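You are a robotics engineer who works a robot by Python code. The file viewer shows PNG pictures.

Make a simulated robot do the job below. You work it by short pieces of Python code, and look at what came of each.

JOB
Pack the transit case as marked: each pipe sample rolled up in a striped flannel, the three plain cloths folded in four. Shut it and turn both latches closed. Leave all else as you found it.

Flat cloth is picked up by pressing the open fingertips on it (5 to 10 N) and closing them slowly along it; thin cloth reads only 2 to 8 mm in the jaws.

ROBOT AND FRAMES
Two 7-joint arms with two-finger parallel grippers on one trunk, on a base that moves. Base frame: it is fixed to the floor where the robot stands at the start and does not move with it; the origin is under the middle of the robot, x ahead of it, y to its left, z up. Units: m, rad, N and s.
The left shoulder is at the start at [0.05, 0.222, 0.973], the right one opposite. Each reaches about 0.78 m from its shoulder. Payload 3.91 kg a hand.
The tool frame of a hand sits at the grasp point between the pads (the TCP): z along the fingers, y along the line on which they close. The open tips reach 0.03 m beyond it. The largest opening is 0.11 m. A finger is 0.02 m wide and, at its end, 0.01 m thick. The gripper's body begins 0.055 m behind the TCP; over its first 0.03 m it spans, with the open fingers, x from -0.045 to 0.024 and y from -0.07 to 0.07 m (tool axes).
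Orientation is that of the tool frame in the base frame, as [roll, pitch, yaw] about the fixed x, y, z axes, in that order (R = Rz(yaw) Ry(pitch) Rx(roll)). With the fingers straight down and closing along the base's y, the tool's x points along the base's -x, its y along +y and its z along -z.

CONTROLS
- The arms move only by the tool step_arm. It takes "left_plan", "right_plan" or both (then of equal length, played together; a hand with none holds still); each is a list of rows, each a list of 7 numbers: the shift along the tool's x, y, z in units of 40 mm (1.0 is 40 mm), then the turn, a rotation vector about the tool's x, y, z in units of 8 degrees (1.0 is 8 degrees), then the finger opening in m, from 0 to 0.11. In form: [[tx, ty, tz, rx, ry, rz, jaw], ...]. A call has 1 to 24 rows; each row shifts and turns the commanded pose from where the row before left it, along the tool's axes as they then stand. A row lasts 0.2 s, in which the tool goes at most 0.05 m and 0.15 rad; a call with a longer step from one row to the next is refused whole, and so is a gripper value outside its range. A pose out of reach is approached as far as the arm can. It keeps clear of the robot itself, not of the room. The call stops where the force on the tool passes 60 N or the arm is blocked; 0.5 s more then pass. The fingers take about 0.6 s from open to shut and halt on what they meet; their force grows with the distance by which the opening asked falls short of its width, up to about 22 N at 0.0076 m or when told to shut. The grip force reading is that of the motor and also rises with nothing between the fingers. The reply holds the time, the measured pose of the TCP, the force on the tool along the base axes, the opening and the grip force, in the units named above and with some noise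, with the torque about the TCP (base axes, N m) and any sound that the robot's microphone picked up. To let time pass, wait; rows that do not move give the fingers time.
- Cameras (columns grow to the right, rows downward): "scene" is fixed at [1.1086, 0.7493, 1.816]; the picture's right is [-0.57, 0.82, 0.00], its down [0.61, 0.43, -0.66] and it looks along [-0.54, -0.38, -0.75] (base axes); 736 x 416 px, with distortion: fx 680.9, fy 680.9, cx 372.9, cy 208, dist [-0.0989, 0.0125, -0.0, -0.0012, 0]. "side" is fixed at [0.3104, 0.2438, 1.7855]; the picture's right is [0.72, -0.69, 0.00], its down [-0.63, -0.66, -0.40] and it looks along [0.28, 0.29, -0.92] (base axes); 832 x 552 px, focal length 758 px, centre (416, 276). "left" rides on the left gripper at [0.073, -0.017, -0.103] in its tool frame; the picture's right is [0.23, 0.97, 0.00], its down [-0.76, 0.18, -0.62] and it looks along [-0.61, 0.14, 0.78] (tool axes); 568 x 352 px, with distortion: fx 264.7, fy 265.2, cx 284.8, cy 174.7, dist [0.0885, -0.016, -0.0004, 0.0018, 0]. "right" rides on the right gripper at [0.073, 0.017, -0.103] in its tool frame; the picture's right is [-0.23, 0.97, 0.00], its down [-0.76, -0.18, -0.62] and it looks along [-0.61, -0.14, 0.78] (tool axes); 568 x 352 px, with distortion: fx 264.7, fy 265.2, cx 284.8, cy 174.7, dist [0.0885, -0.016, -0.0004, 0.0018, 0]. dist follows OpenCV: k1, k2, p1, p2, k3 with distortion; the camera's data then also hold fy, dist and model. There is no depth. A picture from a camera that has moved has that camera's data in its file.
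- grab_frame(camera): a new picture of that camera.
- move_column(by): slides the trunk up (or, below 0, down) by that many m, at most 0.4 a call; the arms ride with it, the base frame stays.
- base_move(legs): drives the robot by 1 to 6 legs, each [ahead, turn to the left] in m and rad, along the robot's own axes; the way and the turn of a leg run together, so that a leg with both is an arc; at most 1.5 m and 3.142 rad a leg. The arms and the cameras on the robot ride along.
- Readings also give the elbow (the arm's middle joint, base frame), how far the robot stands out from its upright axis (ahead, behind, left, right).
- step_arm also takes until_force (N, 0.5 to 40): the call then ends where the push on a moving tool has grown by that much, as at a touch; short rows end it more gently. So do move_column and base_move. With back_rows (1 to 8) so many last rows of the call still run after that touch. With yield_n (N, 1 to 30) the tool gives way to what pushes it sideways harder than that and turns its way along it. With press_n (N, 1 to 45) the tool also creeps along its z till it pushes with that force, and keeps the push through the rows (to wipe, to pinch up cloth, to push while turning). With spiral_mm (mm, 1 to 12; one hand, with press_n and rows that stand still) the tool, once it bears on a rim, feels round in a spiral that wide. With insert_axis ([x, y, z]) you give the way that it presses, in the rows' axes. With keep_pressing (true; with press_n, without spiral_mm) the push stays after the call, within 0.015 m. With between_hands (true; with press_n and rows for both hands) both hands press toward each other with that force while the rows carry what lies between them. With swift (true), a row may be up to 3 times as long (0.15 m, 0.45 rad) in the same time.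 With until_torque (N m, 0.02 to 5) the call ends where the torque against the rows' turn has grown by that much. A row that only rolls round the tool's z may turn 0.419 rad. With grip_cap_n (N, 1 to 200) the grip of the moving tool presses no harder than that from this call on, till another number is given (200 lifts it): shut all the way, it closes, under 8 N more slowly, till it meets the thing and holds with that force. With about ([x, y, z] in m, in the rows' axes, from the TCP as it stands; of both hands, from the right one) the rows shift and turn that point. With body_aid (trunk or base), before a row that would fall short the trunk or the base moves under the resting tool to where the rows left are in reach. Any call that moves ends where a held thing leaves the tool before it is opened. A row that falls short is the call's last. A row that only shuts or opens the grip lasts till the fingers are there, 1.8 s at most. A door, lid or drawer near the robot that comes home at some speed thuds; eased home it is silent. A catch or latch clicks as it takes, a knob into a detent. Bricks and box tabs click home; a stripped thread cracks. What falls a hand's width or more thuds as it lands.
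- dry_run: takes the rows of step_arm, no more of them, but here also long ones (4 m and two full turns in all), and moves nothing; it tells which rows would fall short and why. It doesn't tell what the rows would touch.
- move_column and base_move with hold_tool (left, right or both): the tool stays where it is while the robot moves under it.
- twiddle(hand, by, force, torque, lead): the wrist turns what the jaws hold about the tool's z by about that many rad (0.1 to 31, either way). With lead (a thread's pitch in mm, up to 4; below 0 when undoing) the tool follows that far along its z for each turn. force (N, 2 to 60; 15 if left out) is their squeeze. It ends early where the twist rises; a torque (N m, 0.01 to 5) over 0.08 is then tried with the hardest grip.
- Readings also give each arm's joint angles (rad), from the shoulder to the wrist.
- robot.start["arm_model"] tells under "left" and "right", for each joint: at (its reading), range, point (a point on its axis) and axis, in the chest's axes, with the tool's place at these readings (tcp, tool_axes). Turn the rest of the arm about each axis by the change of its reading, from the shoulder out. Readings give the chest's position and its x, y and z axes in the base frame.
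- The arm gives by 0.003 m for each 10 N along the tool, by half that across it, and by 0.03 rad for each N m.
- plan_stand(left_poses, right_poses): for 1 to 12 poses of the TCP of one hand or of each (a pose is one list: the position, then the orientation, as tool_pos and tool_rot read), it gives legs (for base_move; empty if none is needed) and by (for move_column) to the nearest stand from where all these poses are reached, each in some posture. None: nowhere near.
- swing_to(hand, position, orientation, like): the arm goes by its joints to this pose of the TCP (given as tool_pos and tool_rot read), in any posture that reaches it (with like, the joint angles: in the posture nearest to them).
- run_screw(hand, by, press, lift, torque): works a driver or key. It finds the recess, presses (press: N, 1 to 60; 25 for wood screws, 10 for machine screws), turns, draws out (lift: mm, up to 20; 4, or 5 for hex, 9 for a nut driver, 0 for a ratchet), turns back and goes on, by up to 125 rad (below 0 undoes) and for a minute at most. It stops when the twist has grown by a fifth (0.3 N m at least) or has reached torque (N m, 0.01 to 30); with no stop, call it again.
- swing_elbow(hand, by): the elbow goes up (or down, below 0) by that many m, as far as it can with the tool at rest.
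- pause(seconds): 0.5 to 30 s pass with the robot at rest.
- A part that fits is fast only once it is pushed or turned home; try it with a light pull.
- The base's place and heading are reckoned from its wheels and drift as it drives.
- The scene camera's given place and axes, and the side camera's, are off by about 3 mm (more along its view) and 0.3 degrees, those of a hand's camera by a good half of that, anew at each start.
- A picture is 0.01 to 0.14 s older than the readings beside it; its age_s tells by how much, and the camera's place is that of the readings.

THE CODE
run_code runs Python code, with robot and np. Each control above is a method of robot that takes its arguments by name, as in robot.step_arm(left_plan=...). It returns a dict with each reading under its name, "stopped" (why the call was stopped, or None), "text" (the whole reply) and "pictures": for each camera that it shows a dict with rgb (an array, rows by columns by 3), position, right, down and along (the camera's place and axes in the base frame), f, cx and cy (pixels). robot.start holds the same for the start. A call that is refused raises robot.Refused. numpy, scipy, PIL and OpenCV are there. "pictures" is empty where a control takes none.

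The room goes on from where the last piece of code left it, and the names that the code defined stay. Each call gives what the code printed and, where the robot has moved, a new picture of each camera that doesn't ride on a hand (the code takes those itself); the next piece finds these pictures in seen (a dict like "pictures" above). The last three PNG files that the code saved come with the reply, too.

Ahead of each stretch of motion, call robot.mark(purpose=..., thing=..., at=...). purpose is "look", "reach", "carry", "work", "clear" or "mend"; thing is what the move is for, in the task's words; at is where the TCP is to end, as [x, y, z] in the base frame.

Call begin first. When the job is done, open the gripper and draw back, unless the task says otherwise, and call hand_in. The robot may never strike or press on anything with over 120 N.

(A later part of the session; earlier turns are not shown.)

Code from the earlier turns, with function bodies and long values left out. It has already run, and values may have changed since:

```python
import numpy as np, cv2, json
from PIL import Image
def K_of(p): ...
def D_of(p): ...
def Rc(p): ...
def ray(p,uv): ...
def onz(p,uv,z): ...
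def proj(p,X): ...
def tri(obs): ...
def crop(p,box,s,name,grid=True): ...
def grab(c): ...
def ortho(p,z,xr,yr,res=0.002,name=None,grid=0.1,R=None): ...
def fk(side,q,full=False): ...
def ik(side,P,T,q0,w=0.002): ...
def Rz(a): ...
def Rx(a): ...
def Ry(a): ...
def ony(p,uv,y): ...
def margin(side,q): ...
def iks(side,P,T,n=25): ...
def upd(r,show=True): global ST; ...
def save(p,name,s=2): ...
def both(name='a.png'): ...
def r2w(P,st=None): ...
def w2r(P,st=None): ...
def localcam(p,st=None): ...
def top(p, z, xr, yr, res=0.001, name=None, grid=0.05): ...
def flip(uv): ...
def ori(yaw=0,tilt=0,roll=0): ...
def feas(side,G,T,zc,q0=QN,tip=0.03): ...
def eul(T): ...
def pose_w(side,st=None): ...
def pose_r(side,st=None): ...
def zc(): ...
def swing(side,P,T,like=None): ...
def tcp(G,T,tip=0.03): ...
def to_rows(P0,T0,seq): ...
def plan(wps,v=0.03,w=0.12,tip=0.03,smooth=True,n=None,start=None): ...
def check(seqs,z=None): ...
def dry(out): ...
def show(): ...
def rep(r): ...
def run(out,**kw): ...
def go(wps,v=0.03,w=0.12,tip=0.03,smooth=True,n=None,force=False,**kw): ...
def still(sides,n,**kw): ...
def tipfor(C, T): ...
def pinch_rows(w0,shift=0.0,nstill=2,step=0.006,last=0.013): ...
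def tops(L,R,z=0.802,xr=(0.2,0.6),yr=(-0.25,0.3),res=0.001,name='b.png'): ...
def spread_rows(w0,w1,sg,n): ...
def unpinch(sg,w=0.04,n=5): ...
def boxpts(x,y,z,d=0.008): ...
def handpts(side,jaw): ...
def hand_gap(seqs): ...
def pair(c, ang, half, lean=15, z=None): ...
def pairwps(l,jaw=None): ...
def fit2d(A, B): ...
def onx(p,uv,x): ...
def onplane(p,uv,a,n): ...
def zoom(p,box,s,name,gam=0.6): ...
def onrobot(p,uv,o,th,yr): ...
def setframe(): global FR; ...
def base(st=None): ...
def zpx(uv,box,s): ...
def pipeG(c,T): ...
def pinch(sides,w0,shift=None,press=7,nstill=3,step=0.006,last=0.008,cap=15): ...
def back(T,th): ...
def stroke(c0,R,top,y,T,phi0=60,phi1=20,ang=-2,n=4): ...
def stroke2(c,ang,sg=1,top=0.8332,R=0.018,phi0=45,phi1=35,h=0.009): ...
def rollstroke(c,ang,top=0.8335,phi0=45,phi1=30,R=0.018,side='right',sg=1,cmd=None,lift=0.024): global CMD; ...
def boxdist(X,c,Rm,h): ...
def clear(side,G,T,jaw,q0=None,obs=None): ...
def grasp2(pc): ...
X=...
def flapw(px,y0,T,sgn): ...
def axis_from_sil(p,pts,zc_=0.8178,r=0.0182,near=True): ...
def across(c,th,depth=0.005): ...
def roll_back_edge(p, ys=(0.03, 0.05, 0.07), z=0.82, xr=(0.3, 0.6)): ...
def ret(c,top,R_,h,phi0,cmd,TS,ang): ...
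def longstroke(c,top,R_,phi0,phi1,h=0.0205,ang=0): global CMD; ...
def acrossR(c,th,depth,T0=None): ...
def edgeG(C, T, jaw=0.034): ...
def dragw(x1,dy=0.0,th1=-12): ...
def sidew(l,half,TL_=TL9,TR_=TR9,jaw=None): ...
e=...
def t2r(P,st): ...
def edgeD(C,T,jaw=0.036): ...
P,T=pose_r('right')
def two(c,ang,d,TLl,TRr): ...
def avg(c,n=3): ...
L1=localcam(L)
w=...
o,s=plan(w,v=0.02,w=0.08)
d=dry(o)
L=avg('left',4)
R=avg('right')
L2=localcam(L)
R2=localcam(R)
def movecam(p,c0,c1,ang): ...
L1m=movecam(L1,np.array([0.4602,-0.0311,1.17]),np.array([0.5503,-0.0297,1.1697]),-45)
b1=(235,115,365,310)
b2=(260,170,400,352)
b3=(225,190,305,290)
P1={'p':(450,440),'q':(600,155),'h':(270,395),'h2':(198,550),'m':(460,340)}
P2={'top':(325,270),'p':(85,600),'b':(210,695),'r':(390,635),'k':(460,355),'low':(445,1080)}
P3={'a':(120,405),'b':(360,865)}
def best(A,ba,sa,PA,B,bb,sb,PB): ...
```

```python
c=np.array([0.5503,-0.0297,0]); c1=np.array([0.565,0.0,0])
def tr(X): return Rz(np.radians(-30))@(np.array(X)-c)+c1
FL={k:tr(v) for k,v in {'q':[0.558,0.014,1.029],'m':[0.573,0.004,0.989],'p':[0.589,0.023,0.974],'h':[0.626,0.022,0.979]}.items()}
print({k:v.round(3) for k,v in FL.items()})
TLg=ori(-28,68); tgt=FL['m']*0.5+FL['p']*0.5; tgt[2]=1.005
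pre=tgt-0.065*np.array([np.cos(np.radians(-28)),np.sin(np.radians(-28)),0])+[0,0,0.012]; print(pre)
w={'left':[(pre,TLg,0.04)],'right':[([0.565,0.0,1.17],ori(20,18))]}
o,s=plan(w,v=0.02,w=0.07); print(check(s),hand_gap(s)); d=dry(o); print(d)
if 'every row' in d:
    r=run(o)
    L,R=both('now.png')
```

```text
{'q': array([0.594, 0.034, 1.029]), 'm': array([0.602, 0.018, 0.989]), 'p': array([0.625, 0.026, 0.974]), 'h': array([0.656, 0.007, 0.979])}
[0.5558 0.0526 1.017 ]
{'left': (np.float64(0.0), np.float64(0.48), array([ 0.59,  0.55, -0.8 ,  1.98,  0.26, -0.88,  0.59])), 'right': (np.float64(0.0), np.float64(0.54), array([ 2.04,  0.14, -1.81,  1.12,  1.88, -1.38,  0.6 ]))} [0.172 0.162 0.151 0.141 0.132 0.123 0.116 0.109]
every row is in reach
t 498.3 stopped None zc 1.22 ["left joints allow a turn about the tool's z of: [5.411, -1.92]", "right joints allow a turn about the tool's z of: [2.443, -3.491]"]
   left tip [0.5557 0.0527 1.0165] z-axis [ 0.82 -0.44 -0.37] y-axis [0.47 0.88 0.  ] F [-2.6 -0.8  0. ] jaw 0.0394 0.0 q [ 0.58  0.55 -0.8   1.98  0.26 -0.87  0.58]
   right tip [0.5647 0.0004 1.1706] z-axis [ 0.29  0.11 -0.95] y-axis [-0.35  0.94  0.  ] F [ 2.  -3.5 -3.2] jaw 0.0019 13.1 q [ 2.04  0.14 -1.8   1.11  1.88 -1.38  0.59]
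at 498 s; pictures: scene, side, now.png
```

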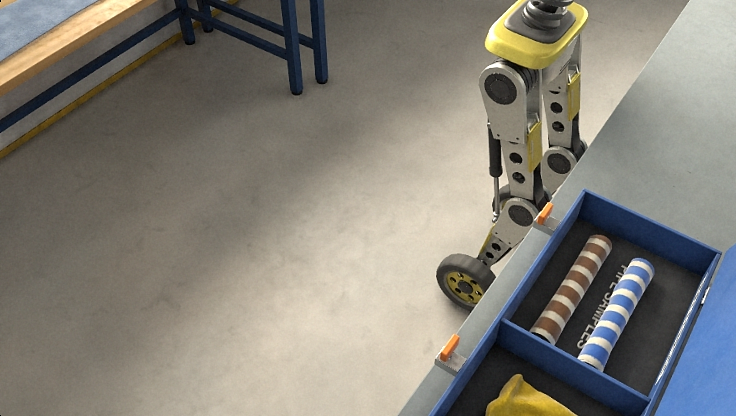

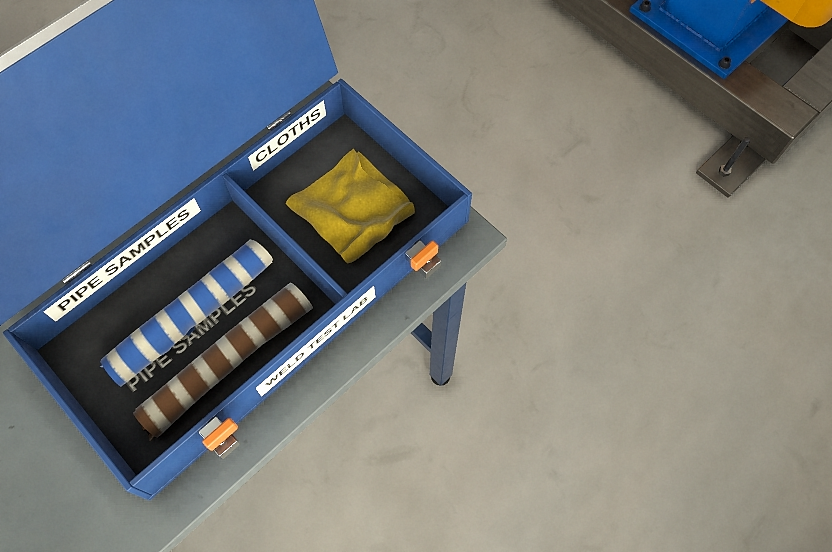

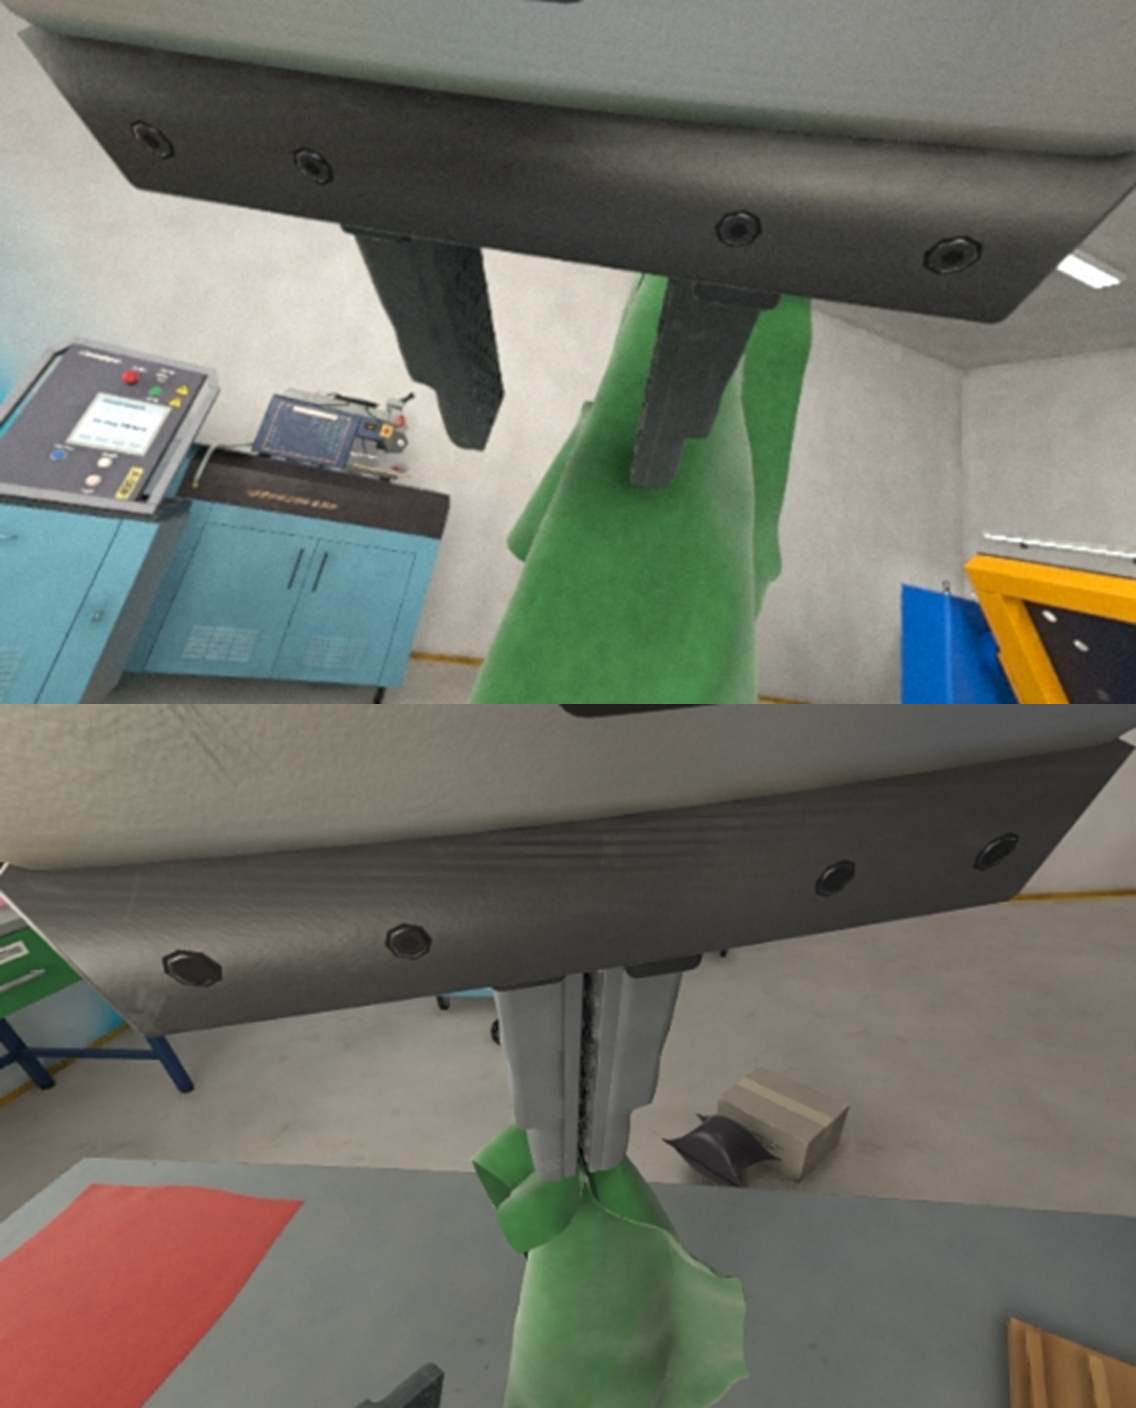

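```python
L=avg('left',3); L3=localcam(L)
cn=np.array([0.5647,0.0004,1.1706])
L2m=movecam(L2,np.array([0.5503,-0.0297,1.1697]),cn,-30); L1mm=movecam(L1,np.array([0.4602,-0.0311,1.17]),cn,-75)
import matplotlib
ok=True
im=np.full((800,800,3),255,'u1')
def px(X): return (int(400-(X[1]-0.0)*4000),int(400-(X[0]-0.58)*4000))
def drawray(p,uv,col):
    o=np.array(p['position']); d=ray(p,uv)[0]; cv2.line(im,px(o),px(o+d*0.4),col,1); X=o+d*np.linalg.norm(cn[:2]-o[:2])/np.linalg.norm(d[:2]); print(X.round(3))
for uv in [(530,600),(775,600)]: drawray(L2m,zpx(uv,b2,6),(255,0,0))
for uv in [(550,300),(672,300),(230,300),(75,290)]: drawray(L1mm,zpx(uv,b1,6),(0,160,0))
for uv in [(530,550),(752,550),(508,543),(525,560),(588,402)]: drawray(L3,flip(uv),(0,0,255))
for k,v in FL.items(): cv2.circle(im,px(v),4,(0,0,0),-1); cv2.putText(im,k,px(v),0,0.8,(0,0,0),2)
cv2.circle(im,px(cn),6,(200,0,200),2)
P,T=pose_r('left')
for sg in (1,-1):
    for a in (0.02,0.03): cv2.line(im,px(P+T[:,1]*sg*a-0.05*T[:,2]),px(P+T[:,1]*sg*a+0.03*T[:,2]),(90,90,90),2)
Image.fromarray(im).save('map.png')
X,e=tri([(L2m,zpx((85,600),b2,6)),(L3,flip((508,543)))]); print('h',X,e)
X,e=tri([(L2m,zpx((325,270),b2,6)),(L3,flip((588,402)))]); print('top',X,e)
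```

```text
Traceback (most recent call last):
  File "code167", line 4, in <module>
    import matplotlib
ModuleNotFoundError: No module named 'matplotlib'
at 500 s; pictures: none, as the robot has not moved
```

```python
im=np.full((800,800,3),255,'u1')
def px(X): return (int(400-(X[1]-0.0)*4000),int(400-(X[0]-0.58)*4000))
def drawray(p,uv,col):
    o=np.array(p['position']); d=ray(p,uv)[0]; cv2.line(im,px(o),px(o+d*0.4),col,1); X=o+d*np.linalg.norm(cn[:2]-o[:2])/np.linalg.norm(d[:2]); print(X.round(3))
for uv in [(530,600),(775,600)]: drawray(L2m,zpx(uv,b2,6),(255,0,0))
for uv in [(550,300),(672,300),(230,300),(75,290)]: drawray(L1mm,zpx(uv,b1,6),(0,160,0))
for uv in [(530,550),(752,550),(508,543),(525,560),(588,402)]: drawray(L3,flip(uv),(0,0,255))
for k,v in FL.items(): cv2.circle(im,px(v),4,(0,0,0),-1); cv2.putText(im,k,px(v),0,0.8,(0,0,0),2)
cv2.circle(im,px(cn),6,(200,0,200),2)
P,T=pose_r('left')
for sg in (1,-1):
    for a in (0.02,0.03): cv2.line(im,px(P+T[:,1]*sg*a-0.05*T[:,2]),px(P+T[:,1]*sg*a+0.03*T[:,2]),(90,90,90),2)
Image.fromarray(im).save('map.png')
X,e=tri([(L2m,zpx((85,600),b2,6)),(L3,flip((508,543)))]); print('h',X,e)
X,e=tri([(L2m,zpx((325,270),b2,6)),(L3,flip((588,402)))]); print('top',X,e)
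both('now.png');
```

```text
[0.582 0.002 0.998]
[0.547 0.    1.007]
[0.559 0.021 1.003]
[0.554 0.044 1.007]
[ 0.58  -0.037  0.992]
[ 0.595 -0.064  0.988]
[0.588 0.043 0.985]
[ 0.553 -0.015  1.   ]
[0.59  0.05  0.985]
[0.588 0.044 0.981]
[0.584 0.035 1.036]
h [0.6469 0.0312 0.982 ] [array([ 0.3, -1.7]), array([-0.6,  1.9])]
top [0.6207 0.019  1.0435] [array([-0.1,  0.3]), array([ 0.1, -0.4])]
at 500 s; pictures: map.png, now.png
```

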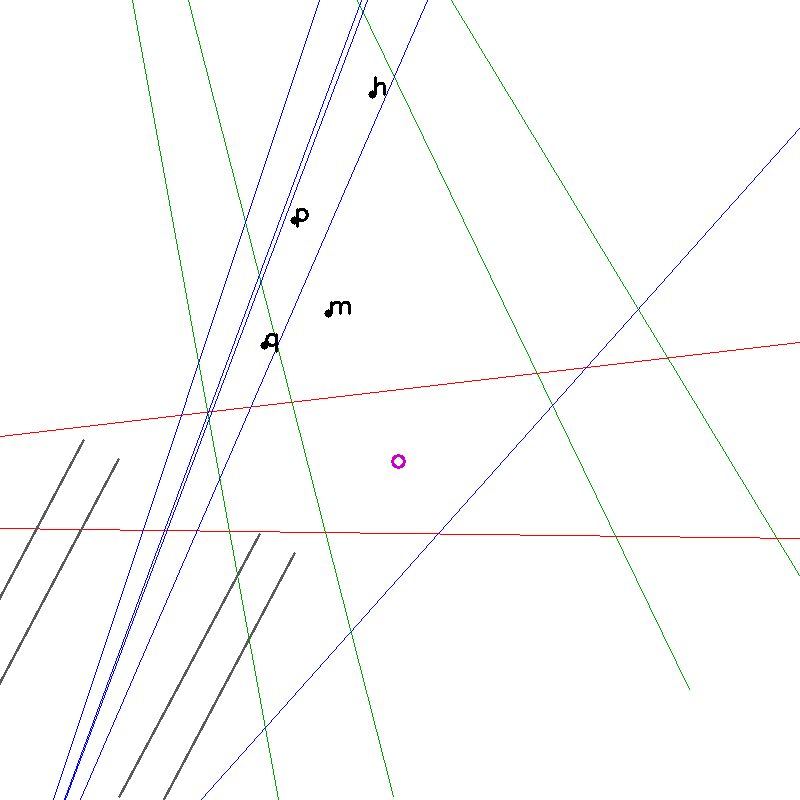

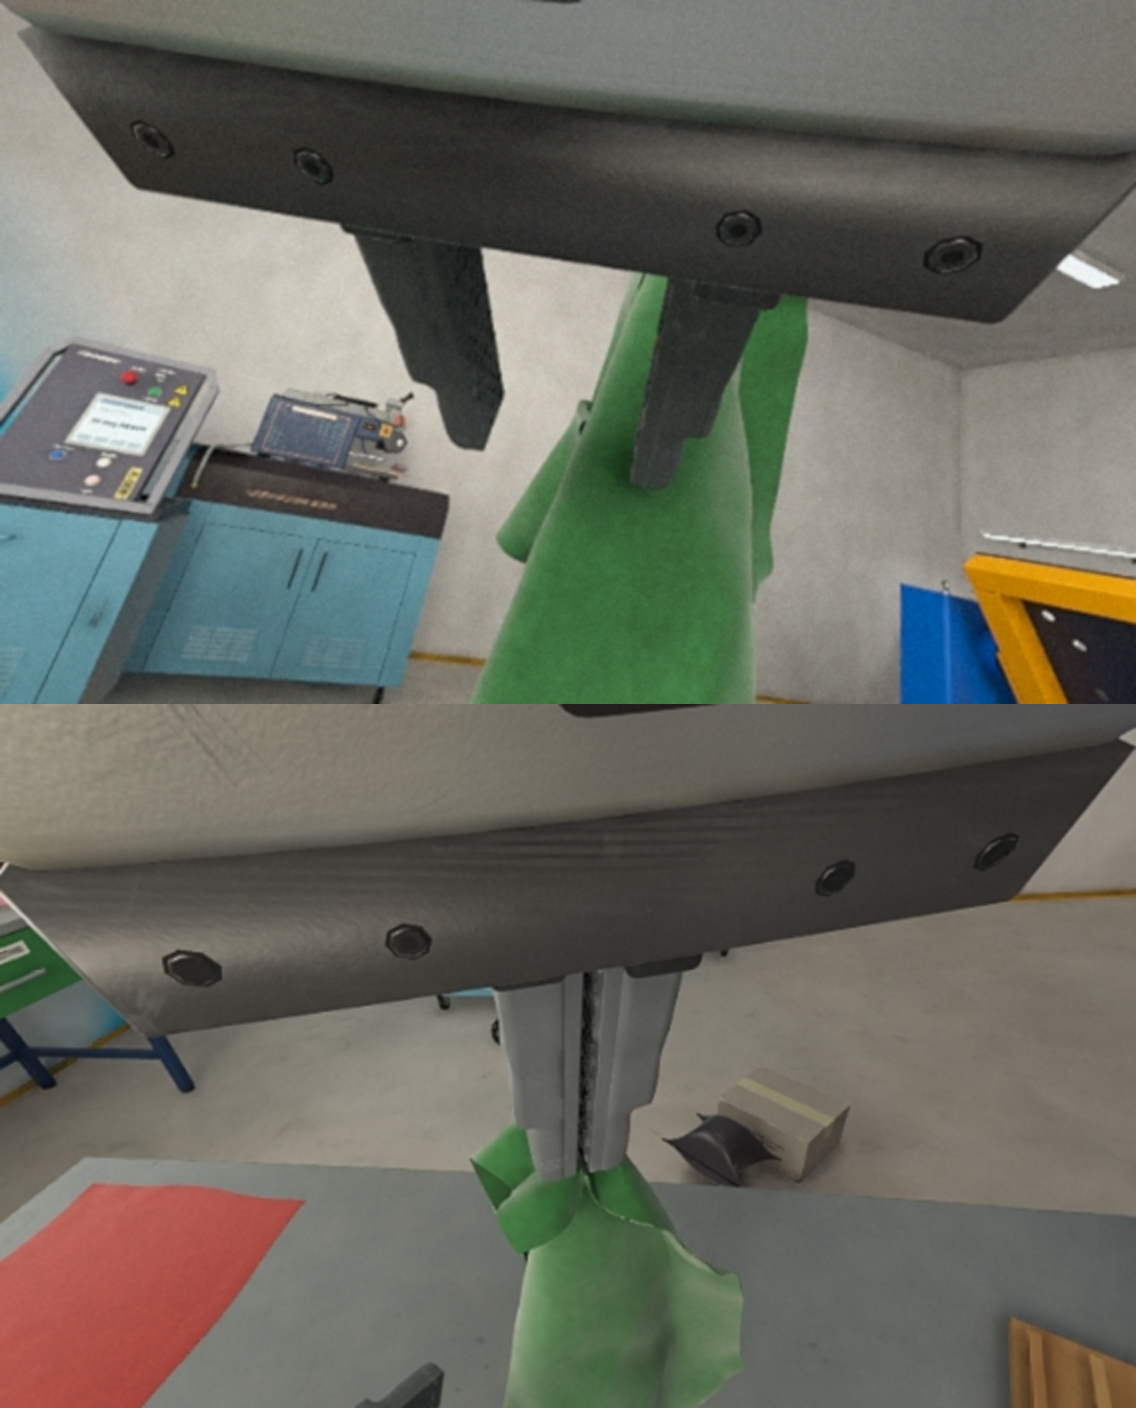

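```python
TLg=ori(-72,68); u=np.array([np.cos(np.radians(-72)),np.sin(np.radians(-72)),0])
tg=np.array([0.622,0.018,0.997])
w={'left':[([0.565,0.082,1.016],ori(-48,68),0.048),(tg-0.055*u+[0,0,0.012],TLg,0.054)]}
o,s=plan(w,v=0.02,w=0.1); print(check(s)); d=dry(o); print(d)
if 'every row' in d:
    r=run(o)
    L,R=both('now.png'); L=avg('left',4); L4=localcam(L); zoom(L,(200,150,380,330),6,'lz.png',gam=0.6)
```

```text
{'left': (np.float64(0.0), np.float64(0.56), array([ 0.92,  0.52, -0.79,  1.17,  1.91, -0.99, -1.14]))}
every row is in reach
t 502.5 stopped None zc 1.22 ["left joints allow a turn about the tool's z of: [1.745, -4.538]"]
   left tip [0.6054 0.0704 1.0095] z-axis [ 0.28 -0.88 -0.38] y-axis [0.95 0.31 0.  ] F [-1.5 -2.1 -0.1] jaw 0.0542 0.1 q [ 0.99  0.56 -0.94  1.17  2.05 -0.92 -1.18]
   right tip [0.5645 0.0004 1.1705] z-axis [ 0.29  0.11 -0.95] y-axis [-0.35  0.94  0.  ] F [ 1.4 -2.9 -2.4] jaw 0.0019 13.1 q [ 2.04  0.14 -1.8   1.11  1.88 -1.38  0.59]
at 502 s; pictures: scene, side, now.png, lz.png
```

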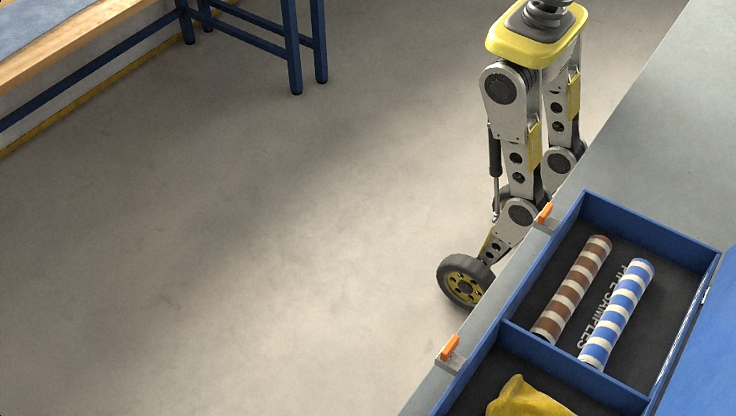

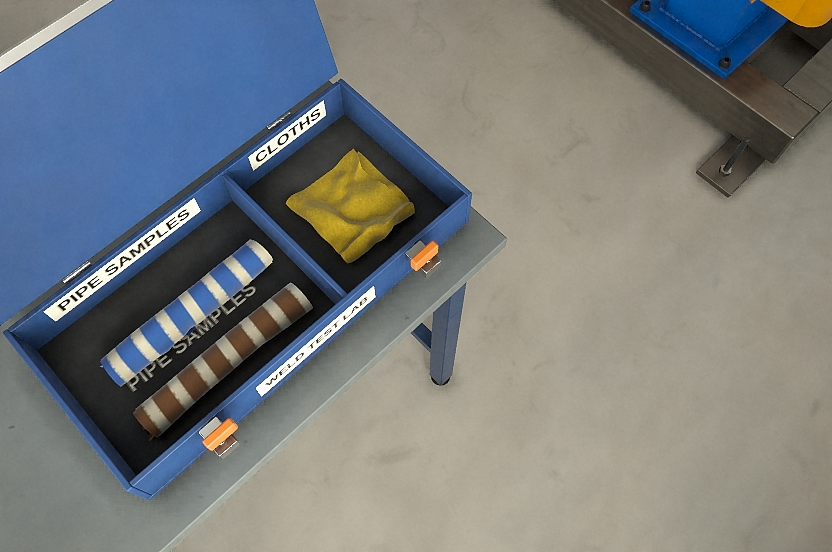

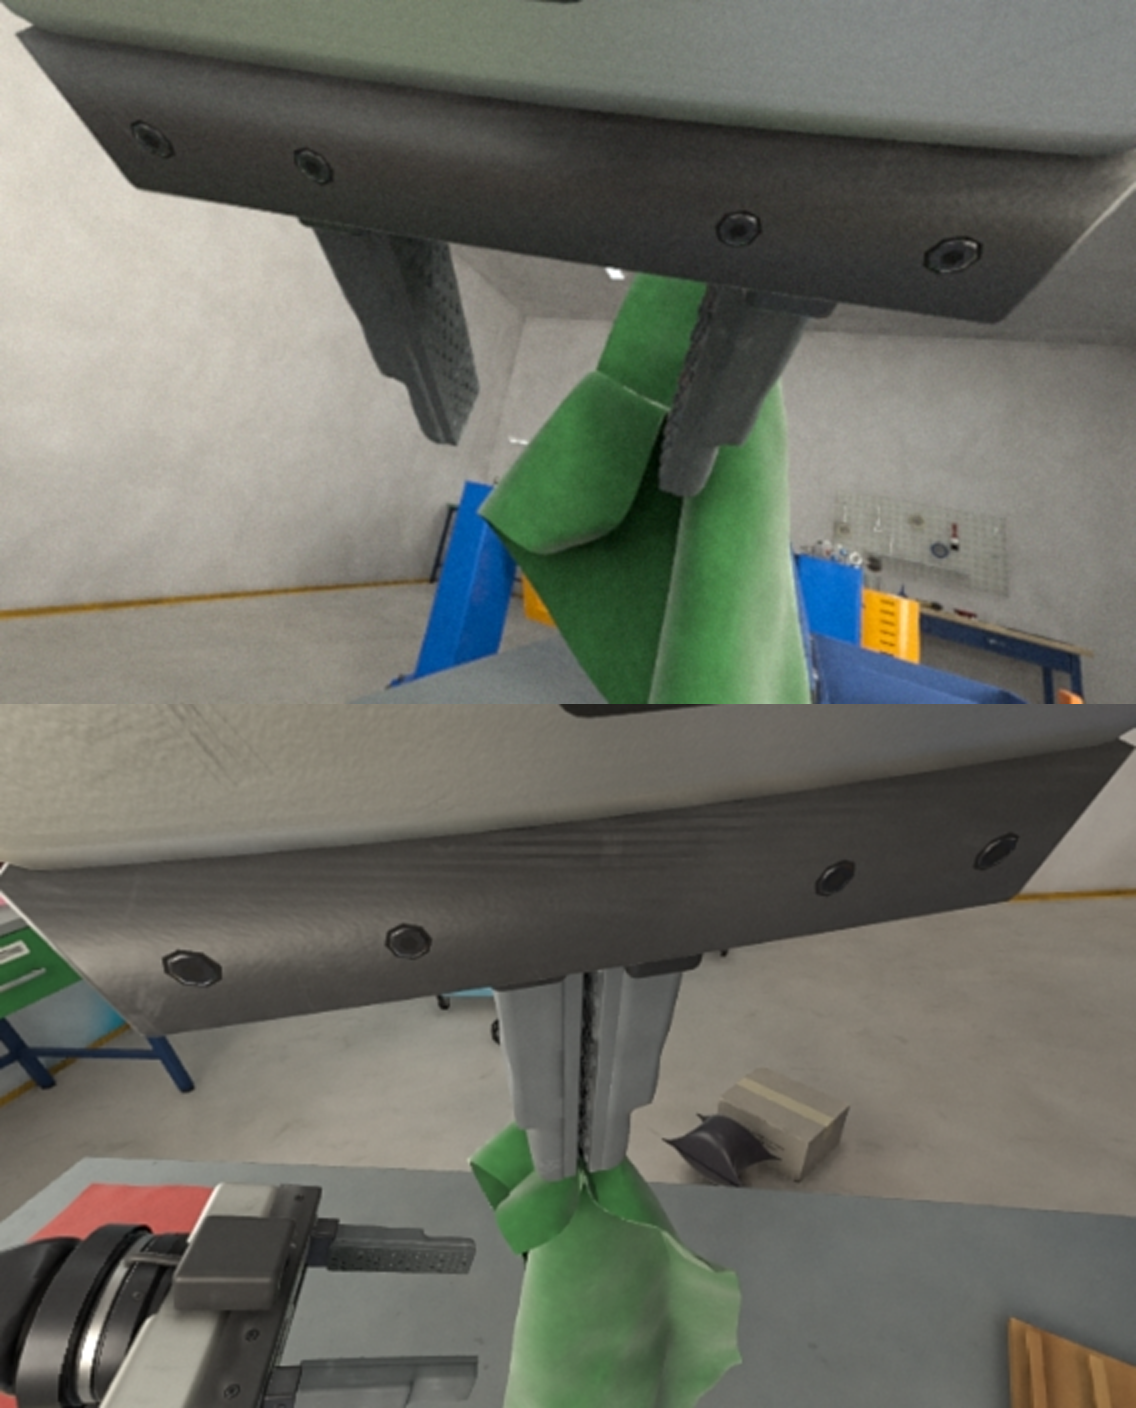

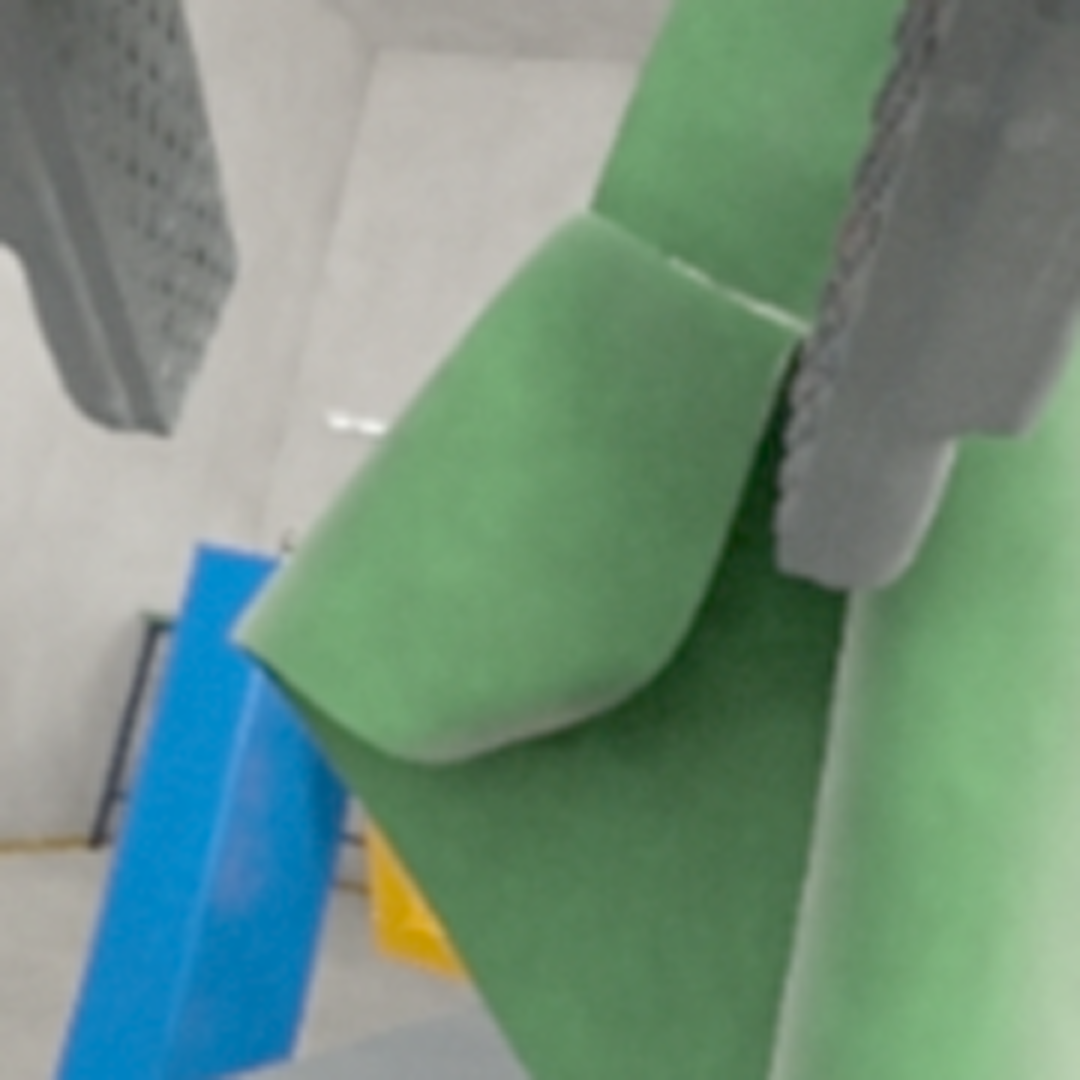

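```python
b4=(200,150,380,330)
M={'top':((325,270),(590,210)),'q':((460,355),(805,330)),'m':((390,635),(665,670)),'p':((210,695),(430,765)),'h':((85,600),(235,638)),'lobe':((522,640),(838,680))}
P,T=pose_r('left'); G=P+0.03*T[:,2]
for k,(a,b) in M.items():
    X,e=tri([(L2m,zpx(a,b2,6)),(L4,zpx(b,b4,6))]); print(k,X.round(3),e,'tool',((X-G)@T).round(3))
for k,a in {'q':(600,155),'m':(460,340),'p':(450,440),'h':(270,395)}.items():
    X,e=tri([(L1mm,zpx(a,b1,6)),(L4,zpx(M[k][1],b4,6))]); print(k,X.round(3),e,'tool',((X-G)@T).round(3))
X,e=tri([(L3,flip((498,540))),(L4,zpx((235,638),b4,6))]); print('h',X.round(3),e,((X-G)@T).round(3))
X,e=tri([(L3,flip((585,402))),(L4,zpx((590,210),b4,6))]); print('top',X.round(3),e,((X-G)@T).round(3))
```

```text
top [0.617 0.028 1.043] [array([-1. ,  0.6]), array([ 1.3, -0.8])] tool [-0.047 -0.001  0.028]
q [0.597 0.    1.036] [array([-2.8,  0.9]), array([ 3.6, -1.3])] tool [-0.049 -0.03   0.049]
m [0.599 0.025 0.991] [array([-1.,  1.]), array([ 1.3, -1.4])] tool [ 0.002 -0.02   0.045]
p [0.627 0.018 0.974] [array([-0.4,  0.8]), array([ 0.6, -1.1])] tool [0.012 0.005 0.066]
h [0.641 0.046 0.985] [array([ 0., -0.]), array([-0.,  0.])] tool [0.01  0.027 0.041]
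lobe [0.58  0.023 0.994] [array([-0.8,  0.6]), array([ 1.1, -0.8])] tool [ 0.    -0.039  0.041]
q [0.586 0.033 1.03 ] [array([-0.4,  0.9]), array([ 0. , -1.5])] tool [-0.03 -0.03  0.02]
m [0.6   0.018 0.992] [array([ 0. , -0.1]), array([-0. ,  0.2])] tool [-0.002 -0.021  0.052]
p [0.623 0.026 0.976] [array([-0.,  0.]), array([ 0., -0.])] tool [0.013 0.004 0.057]
h [0.663 0.011 0.981] [array([-0.3,  2.5]), array([ 0.8, -2.6])] tool [-0.002  0.036  0.079]
h [0.647 0.036 0.983] [array([-0.5,  2.3]), array([ 0.5, -2.8])] [0.008 0.029 0.052]
top [0.619 0.021 1.044] [array([-0. ,  1.3]), array([ 0.3, -1.4])] [-0.052 -0.002  0.034]
at 502 s; pictures: none, as the robot has not moved
```

```python
G1=G+T@np.array([-0.003,0.0,0.076])
robot.mark(purpose='mend',thing='green cloth corner',at=r2w(G1-0.03*T[:,2]).tolist())
o,s=plan({'left':[(G+T@np.array([-0.002,0,0.02]),T,0.06),(G1,T,0.06)]},v=0.015)
o['left']+=[[0,0,0,0,0,0,j] for j in (0.05,0.04,0.03,0.02,0.012)]
r=run(o)
La=grab('left')
r=run({'left':[[0,0,0,0,0,0,0.0]]*2},grip_cap_n=15)
L,R=both('now.png'); Image.fromarray(cv2.resize(La['rgb'][::-1,::-1],None,fx=2,fy=2,interpolation=cv2.INTER_CUBIC)).save('pre.png')
```

```text
t 511.0 stopped None zc 1.221 ["left joints allow a turn about the tool's z of: [1.745, -4.538]"]
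   left tip [0.6274 0.0022 0.9827] z-axis [ 0.29 -0.88 -0.38] y-axis [0.95 0.31 0.  ] F [-1.3 -2.  -1.2] jaw 0.0123 0.0 q [ 1.02  0.35 -0.99  0.97  2.01 -0.85 -1.23]
   right tip [0.5648 0.0001 1.1703] z-axis [ 0.29  0.11 -0.95] y-axis [-0.35  0.94  0.  ] F [ 1.7 -2.8 -2.4] jaw 0.0019 13.3 q [ 2.04  0.14 -1.8   1.11  1.88 -1.38  0.59]
t 512.2 stopped None zc 1.221 ["left joints allow a turn about the tool's z of: [1.745, -4.538]"]
   left tip [0.6274 0.0022 0.9827] z-axis [ 0.29 -0.88 -0.38] y-axis [0.95 0.31 0.  ] F [-1.4 -2.  -1.2] jaw 0.0022 13.4 q [ 1.02  0.35 -0.99  0.97  2.01 -0.85 -1.23]
   right tip [0.5648 0.0001 1.1703] z-axis [ 0.29  0.11 -0.95] y-axis [-0.35  0.94  0.  ] F [ 1.8 -2.9 -2.4] jaw 0.0019 13.1 q [ 2.04  0.14 -1.8   1.11  1.88 -1.38  0.59]
at 512 s; pictures: scene, side, now.png, pre.png
```

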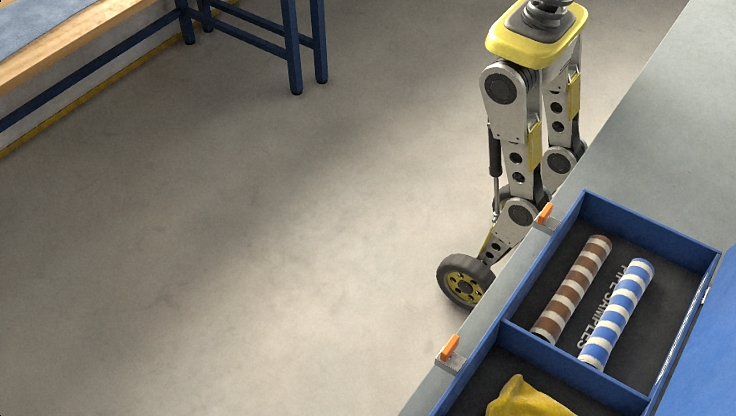

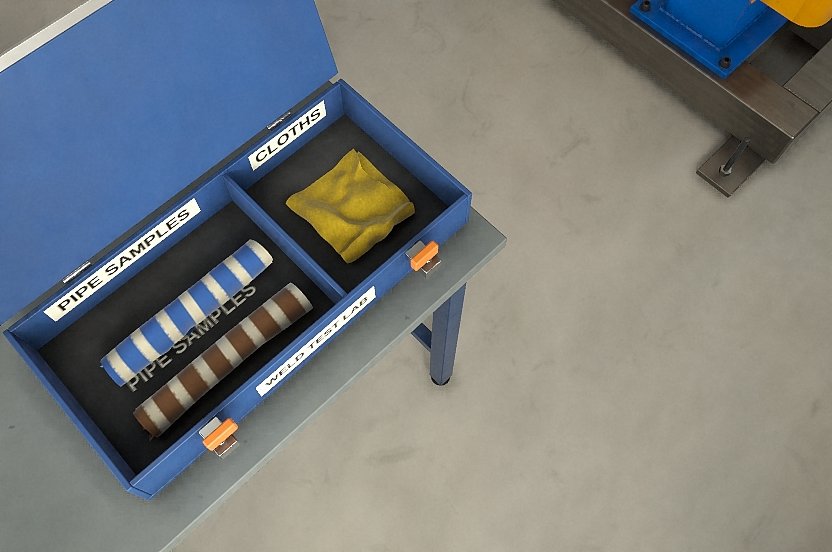

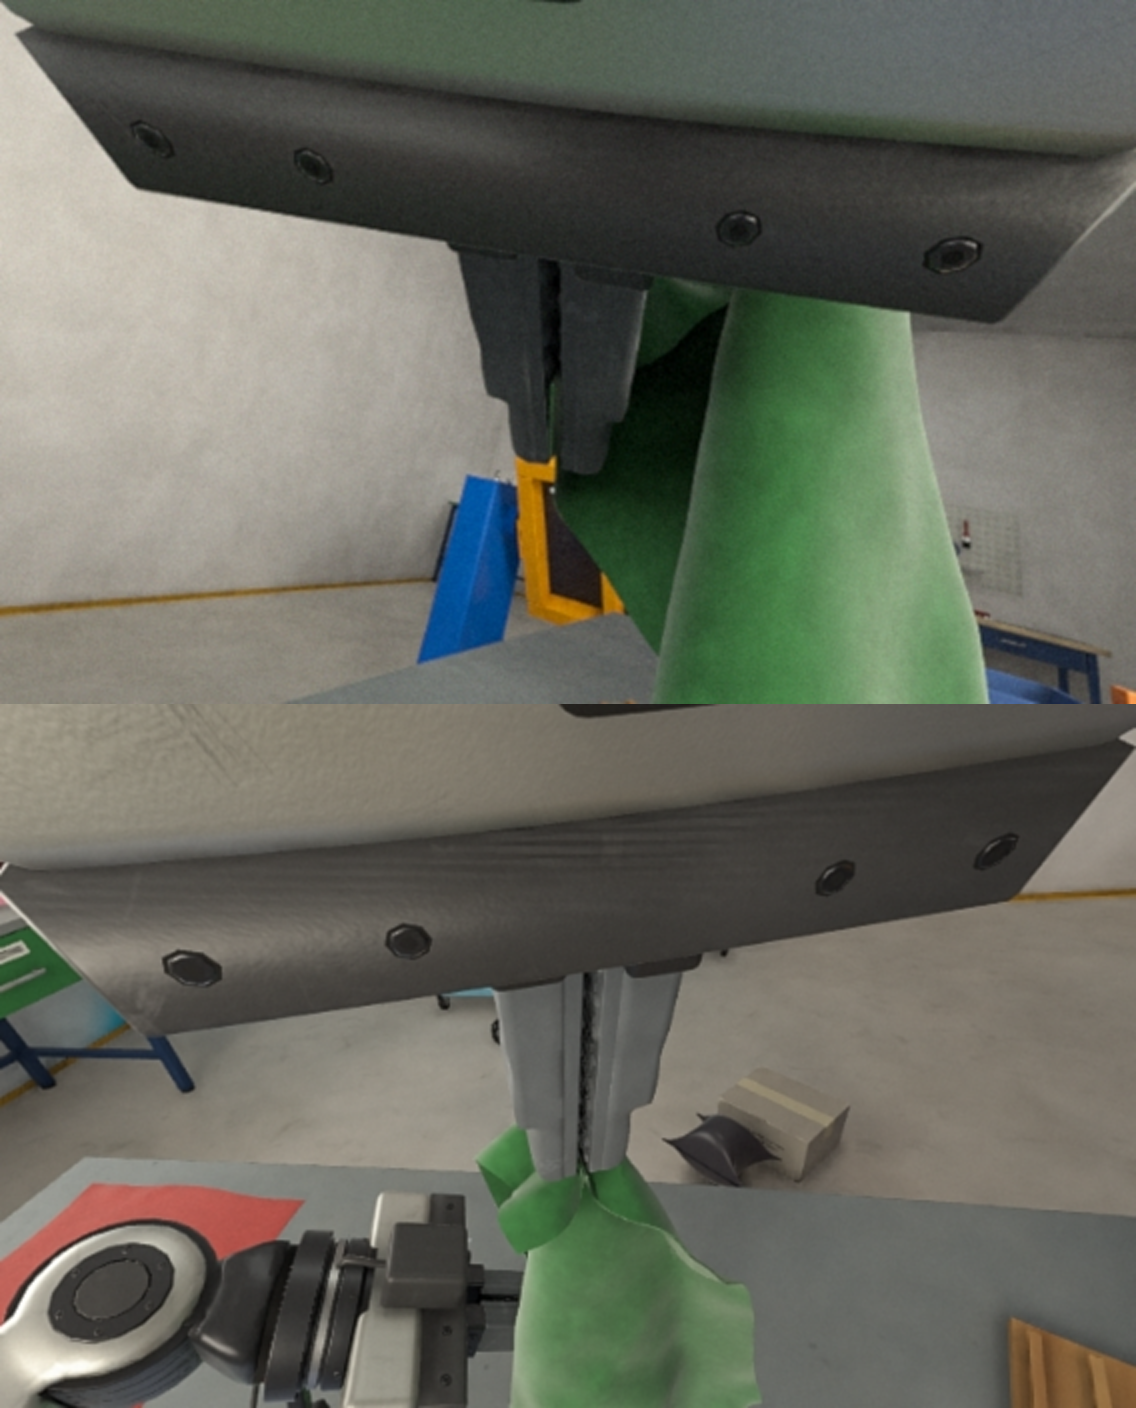

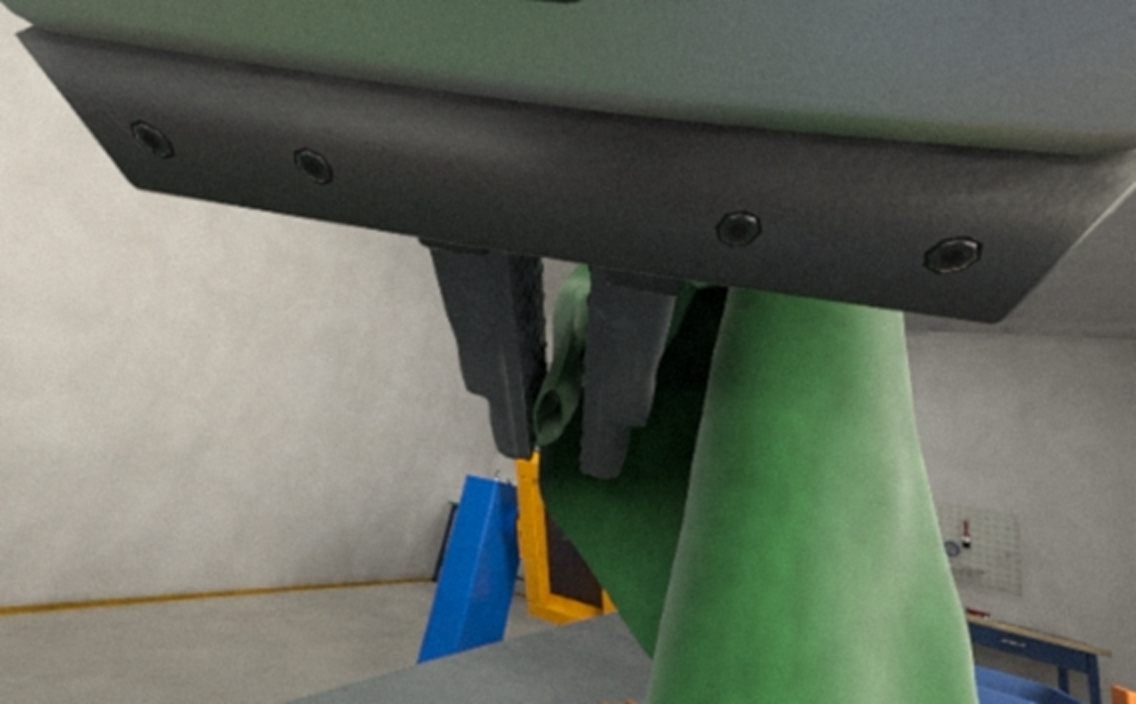

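```python
w={'left':[([0.615,0.075,1.01],ori(-78,45)),([0.59,0.115,1.095],back(ori(-88,10),-12))],
   'right':[([0.575,-0.04,1.145],ori(60,16)),([0.59,-0.092,1.095],back(ori(98,10),-14))]}
o,s=plan(w,v=0.025,w=0.11); print(check(s),hand_gap(s)); d=dry(o); print(d)
print([round(float(np.linalg.norm((a[0]+0.03*a[1][:,2])-(b[0]+0.03*b[1][:,2]))),3) for a,b in zip(s['left'],s['right'])])
if 'every row' in d:
    robot.mark(purpose='mend',thing='green cloth',at=r2w([0.59,0.115,1.125]).tolist())
    r=run(o)
    L,R=both('now.png')
```

```text
{'left': (np.float64(0.0), np.float64(0.5), array([ 1.65,  0.45, -1.4 ,  1.2 ,  1.54, -1.51, -0.8 ])), 'right': (np.float64(0.0), np.float64(0.57), array([ 1.83,  0.39, -1.73,  1.18,  1.78, -1.33, -0.95]))} [0.107 0.109 0.112 0.116 0.118 0.122 0.127 0.132 0.133 0.131 0.128 0.125 0.122]
every row is in reach
[0.195, 0.192, 0.188, 0.185, 0.183, 0.182, 0.182, 0.181, 0.182, 0.184, 0.189, 0.196, 0.207]
t 515.3 stopped None zc 1.221 ["left joints allow a turn about the tool's z of: [2.094, -3.665]", "right joints allow a turn about the tool's z of: [4.014, -1.92]"]
   left tip [0.5906 0.1163 1.0953] z-axis [ 0.21 -0.17 -0.96] y-axis [0.98 0.03 0.2 ] F [-0.1 -2.8  0.6] jaw 0.0022 13.8 q [ 1.65  0.44 -1.4   1.19  1.55 -1.51 -0.81]
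   right tip [ 0.5895 -0.0921  1.0944] z-axis [ 0.22  0.17 -0.96] y-axis [-0.96 -0.13 -0.24] F [ 0.6 -2.5 -1.4] jaw 0.0019 13.6 q [ 1.83  0.39 -1.72  1.19  1.77 -1.34 -0.94]
at 515 s; pictures: scene, side, now.png
```

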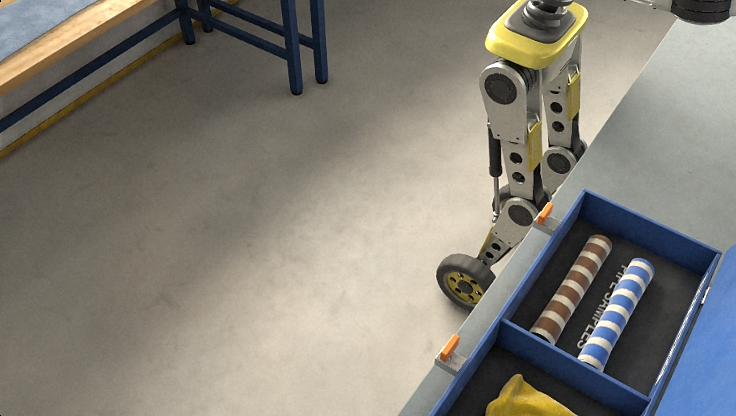

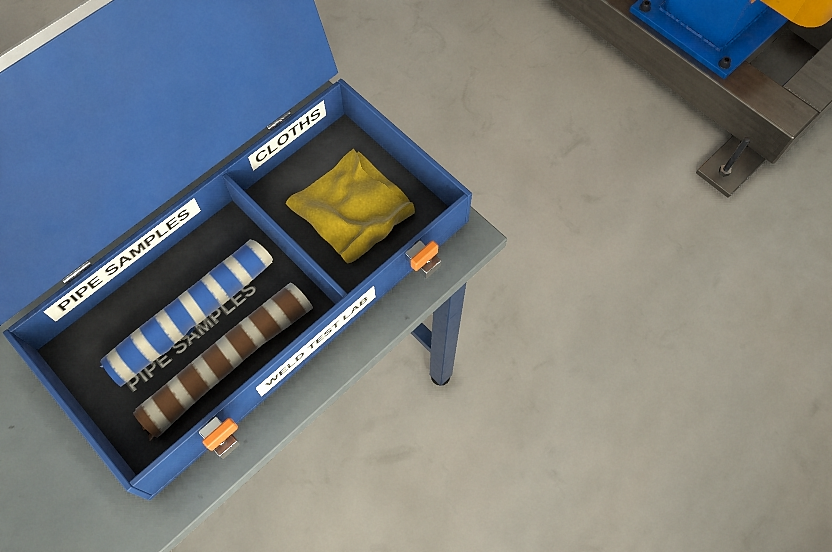

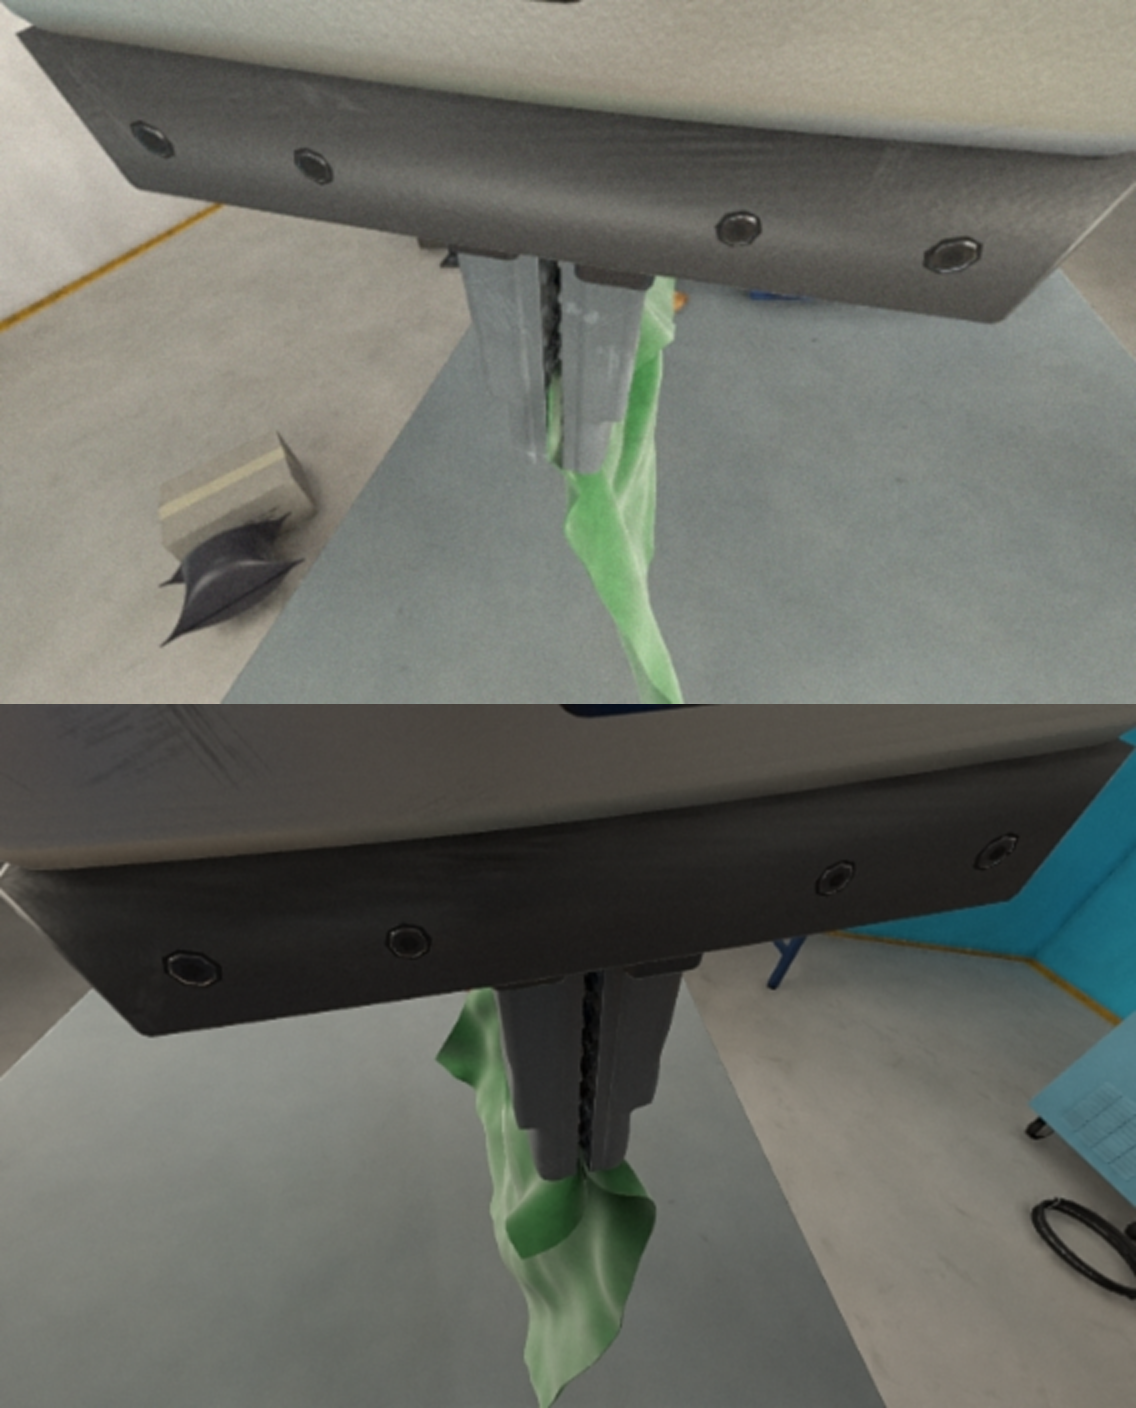

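```python
def sw(l,half=0.108,yc=0.012,tl=8,jaw=None):
    return {'left':[([x,yc+half,z],back(ori(-88,tl),th),jaw) for x,z,th in l],'right':[([x,yc-half,z],back(ori(96,tl),th),jaw) for x,z,th in l]}
w=sw([(0.45,1.085,-14),(0.32,1.062,-18)])
o,s=plan(w,v=0.025,w=0.11); print(check(s),hand_gap(s)); d=dry(o); print(d)
L=avg('left');R=avg('right'); zoom(R,(205,130,345,352),5,'rz.png',gam=0.6)
```

```text
{'left': (np.float64(0.0098), np.float64(0.05), array([ 1.62,  0.85, -1.38,  2.46,  1.48, -1.57,  0.05])), 'right': (np.float64(0.0004), np.float64(0.05), array([ 2.  ,  0.75, -1.76,  2.46,  1.53, -1.3 ,  0.03]))} [0.123 0.124 0.124 0.124 0.124 0.123 0.123 0.123 0.123 0.123 0.123]
every row is in reach
at 518 s; pictures: scene, side, rz.png
```

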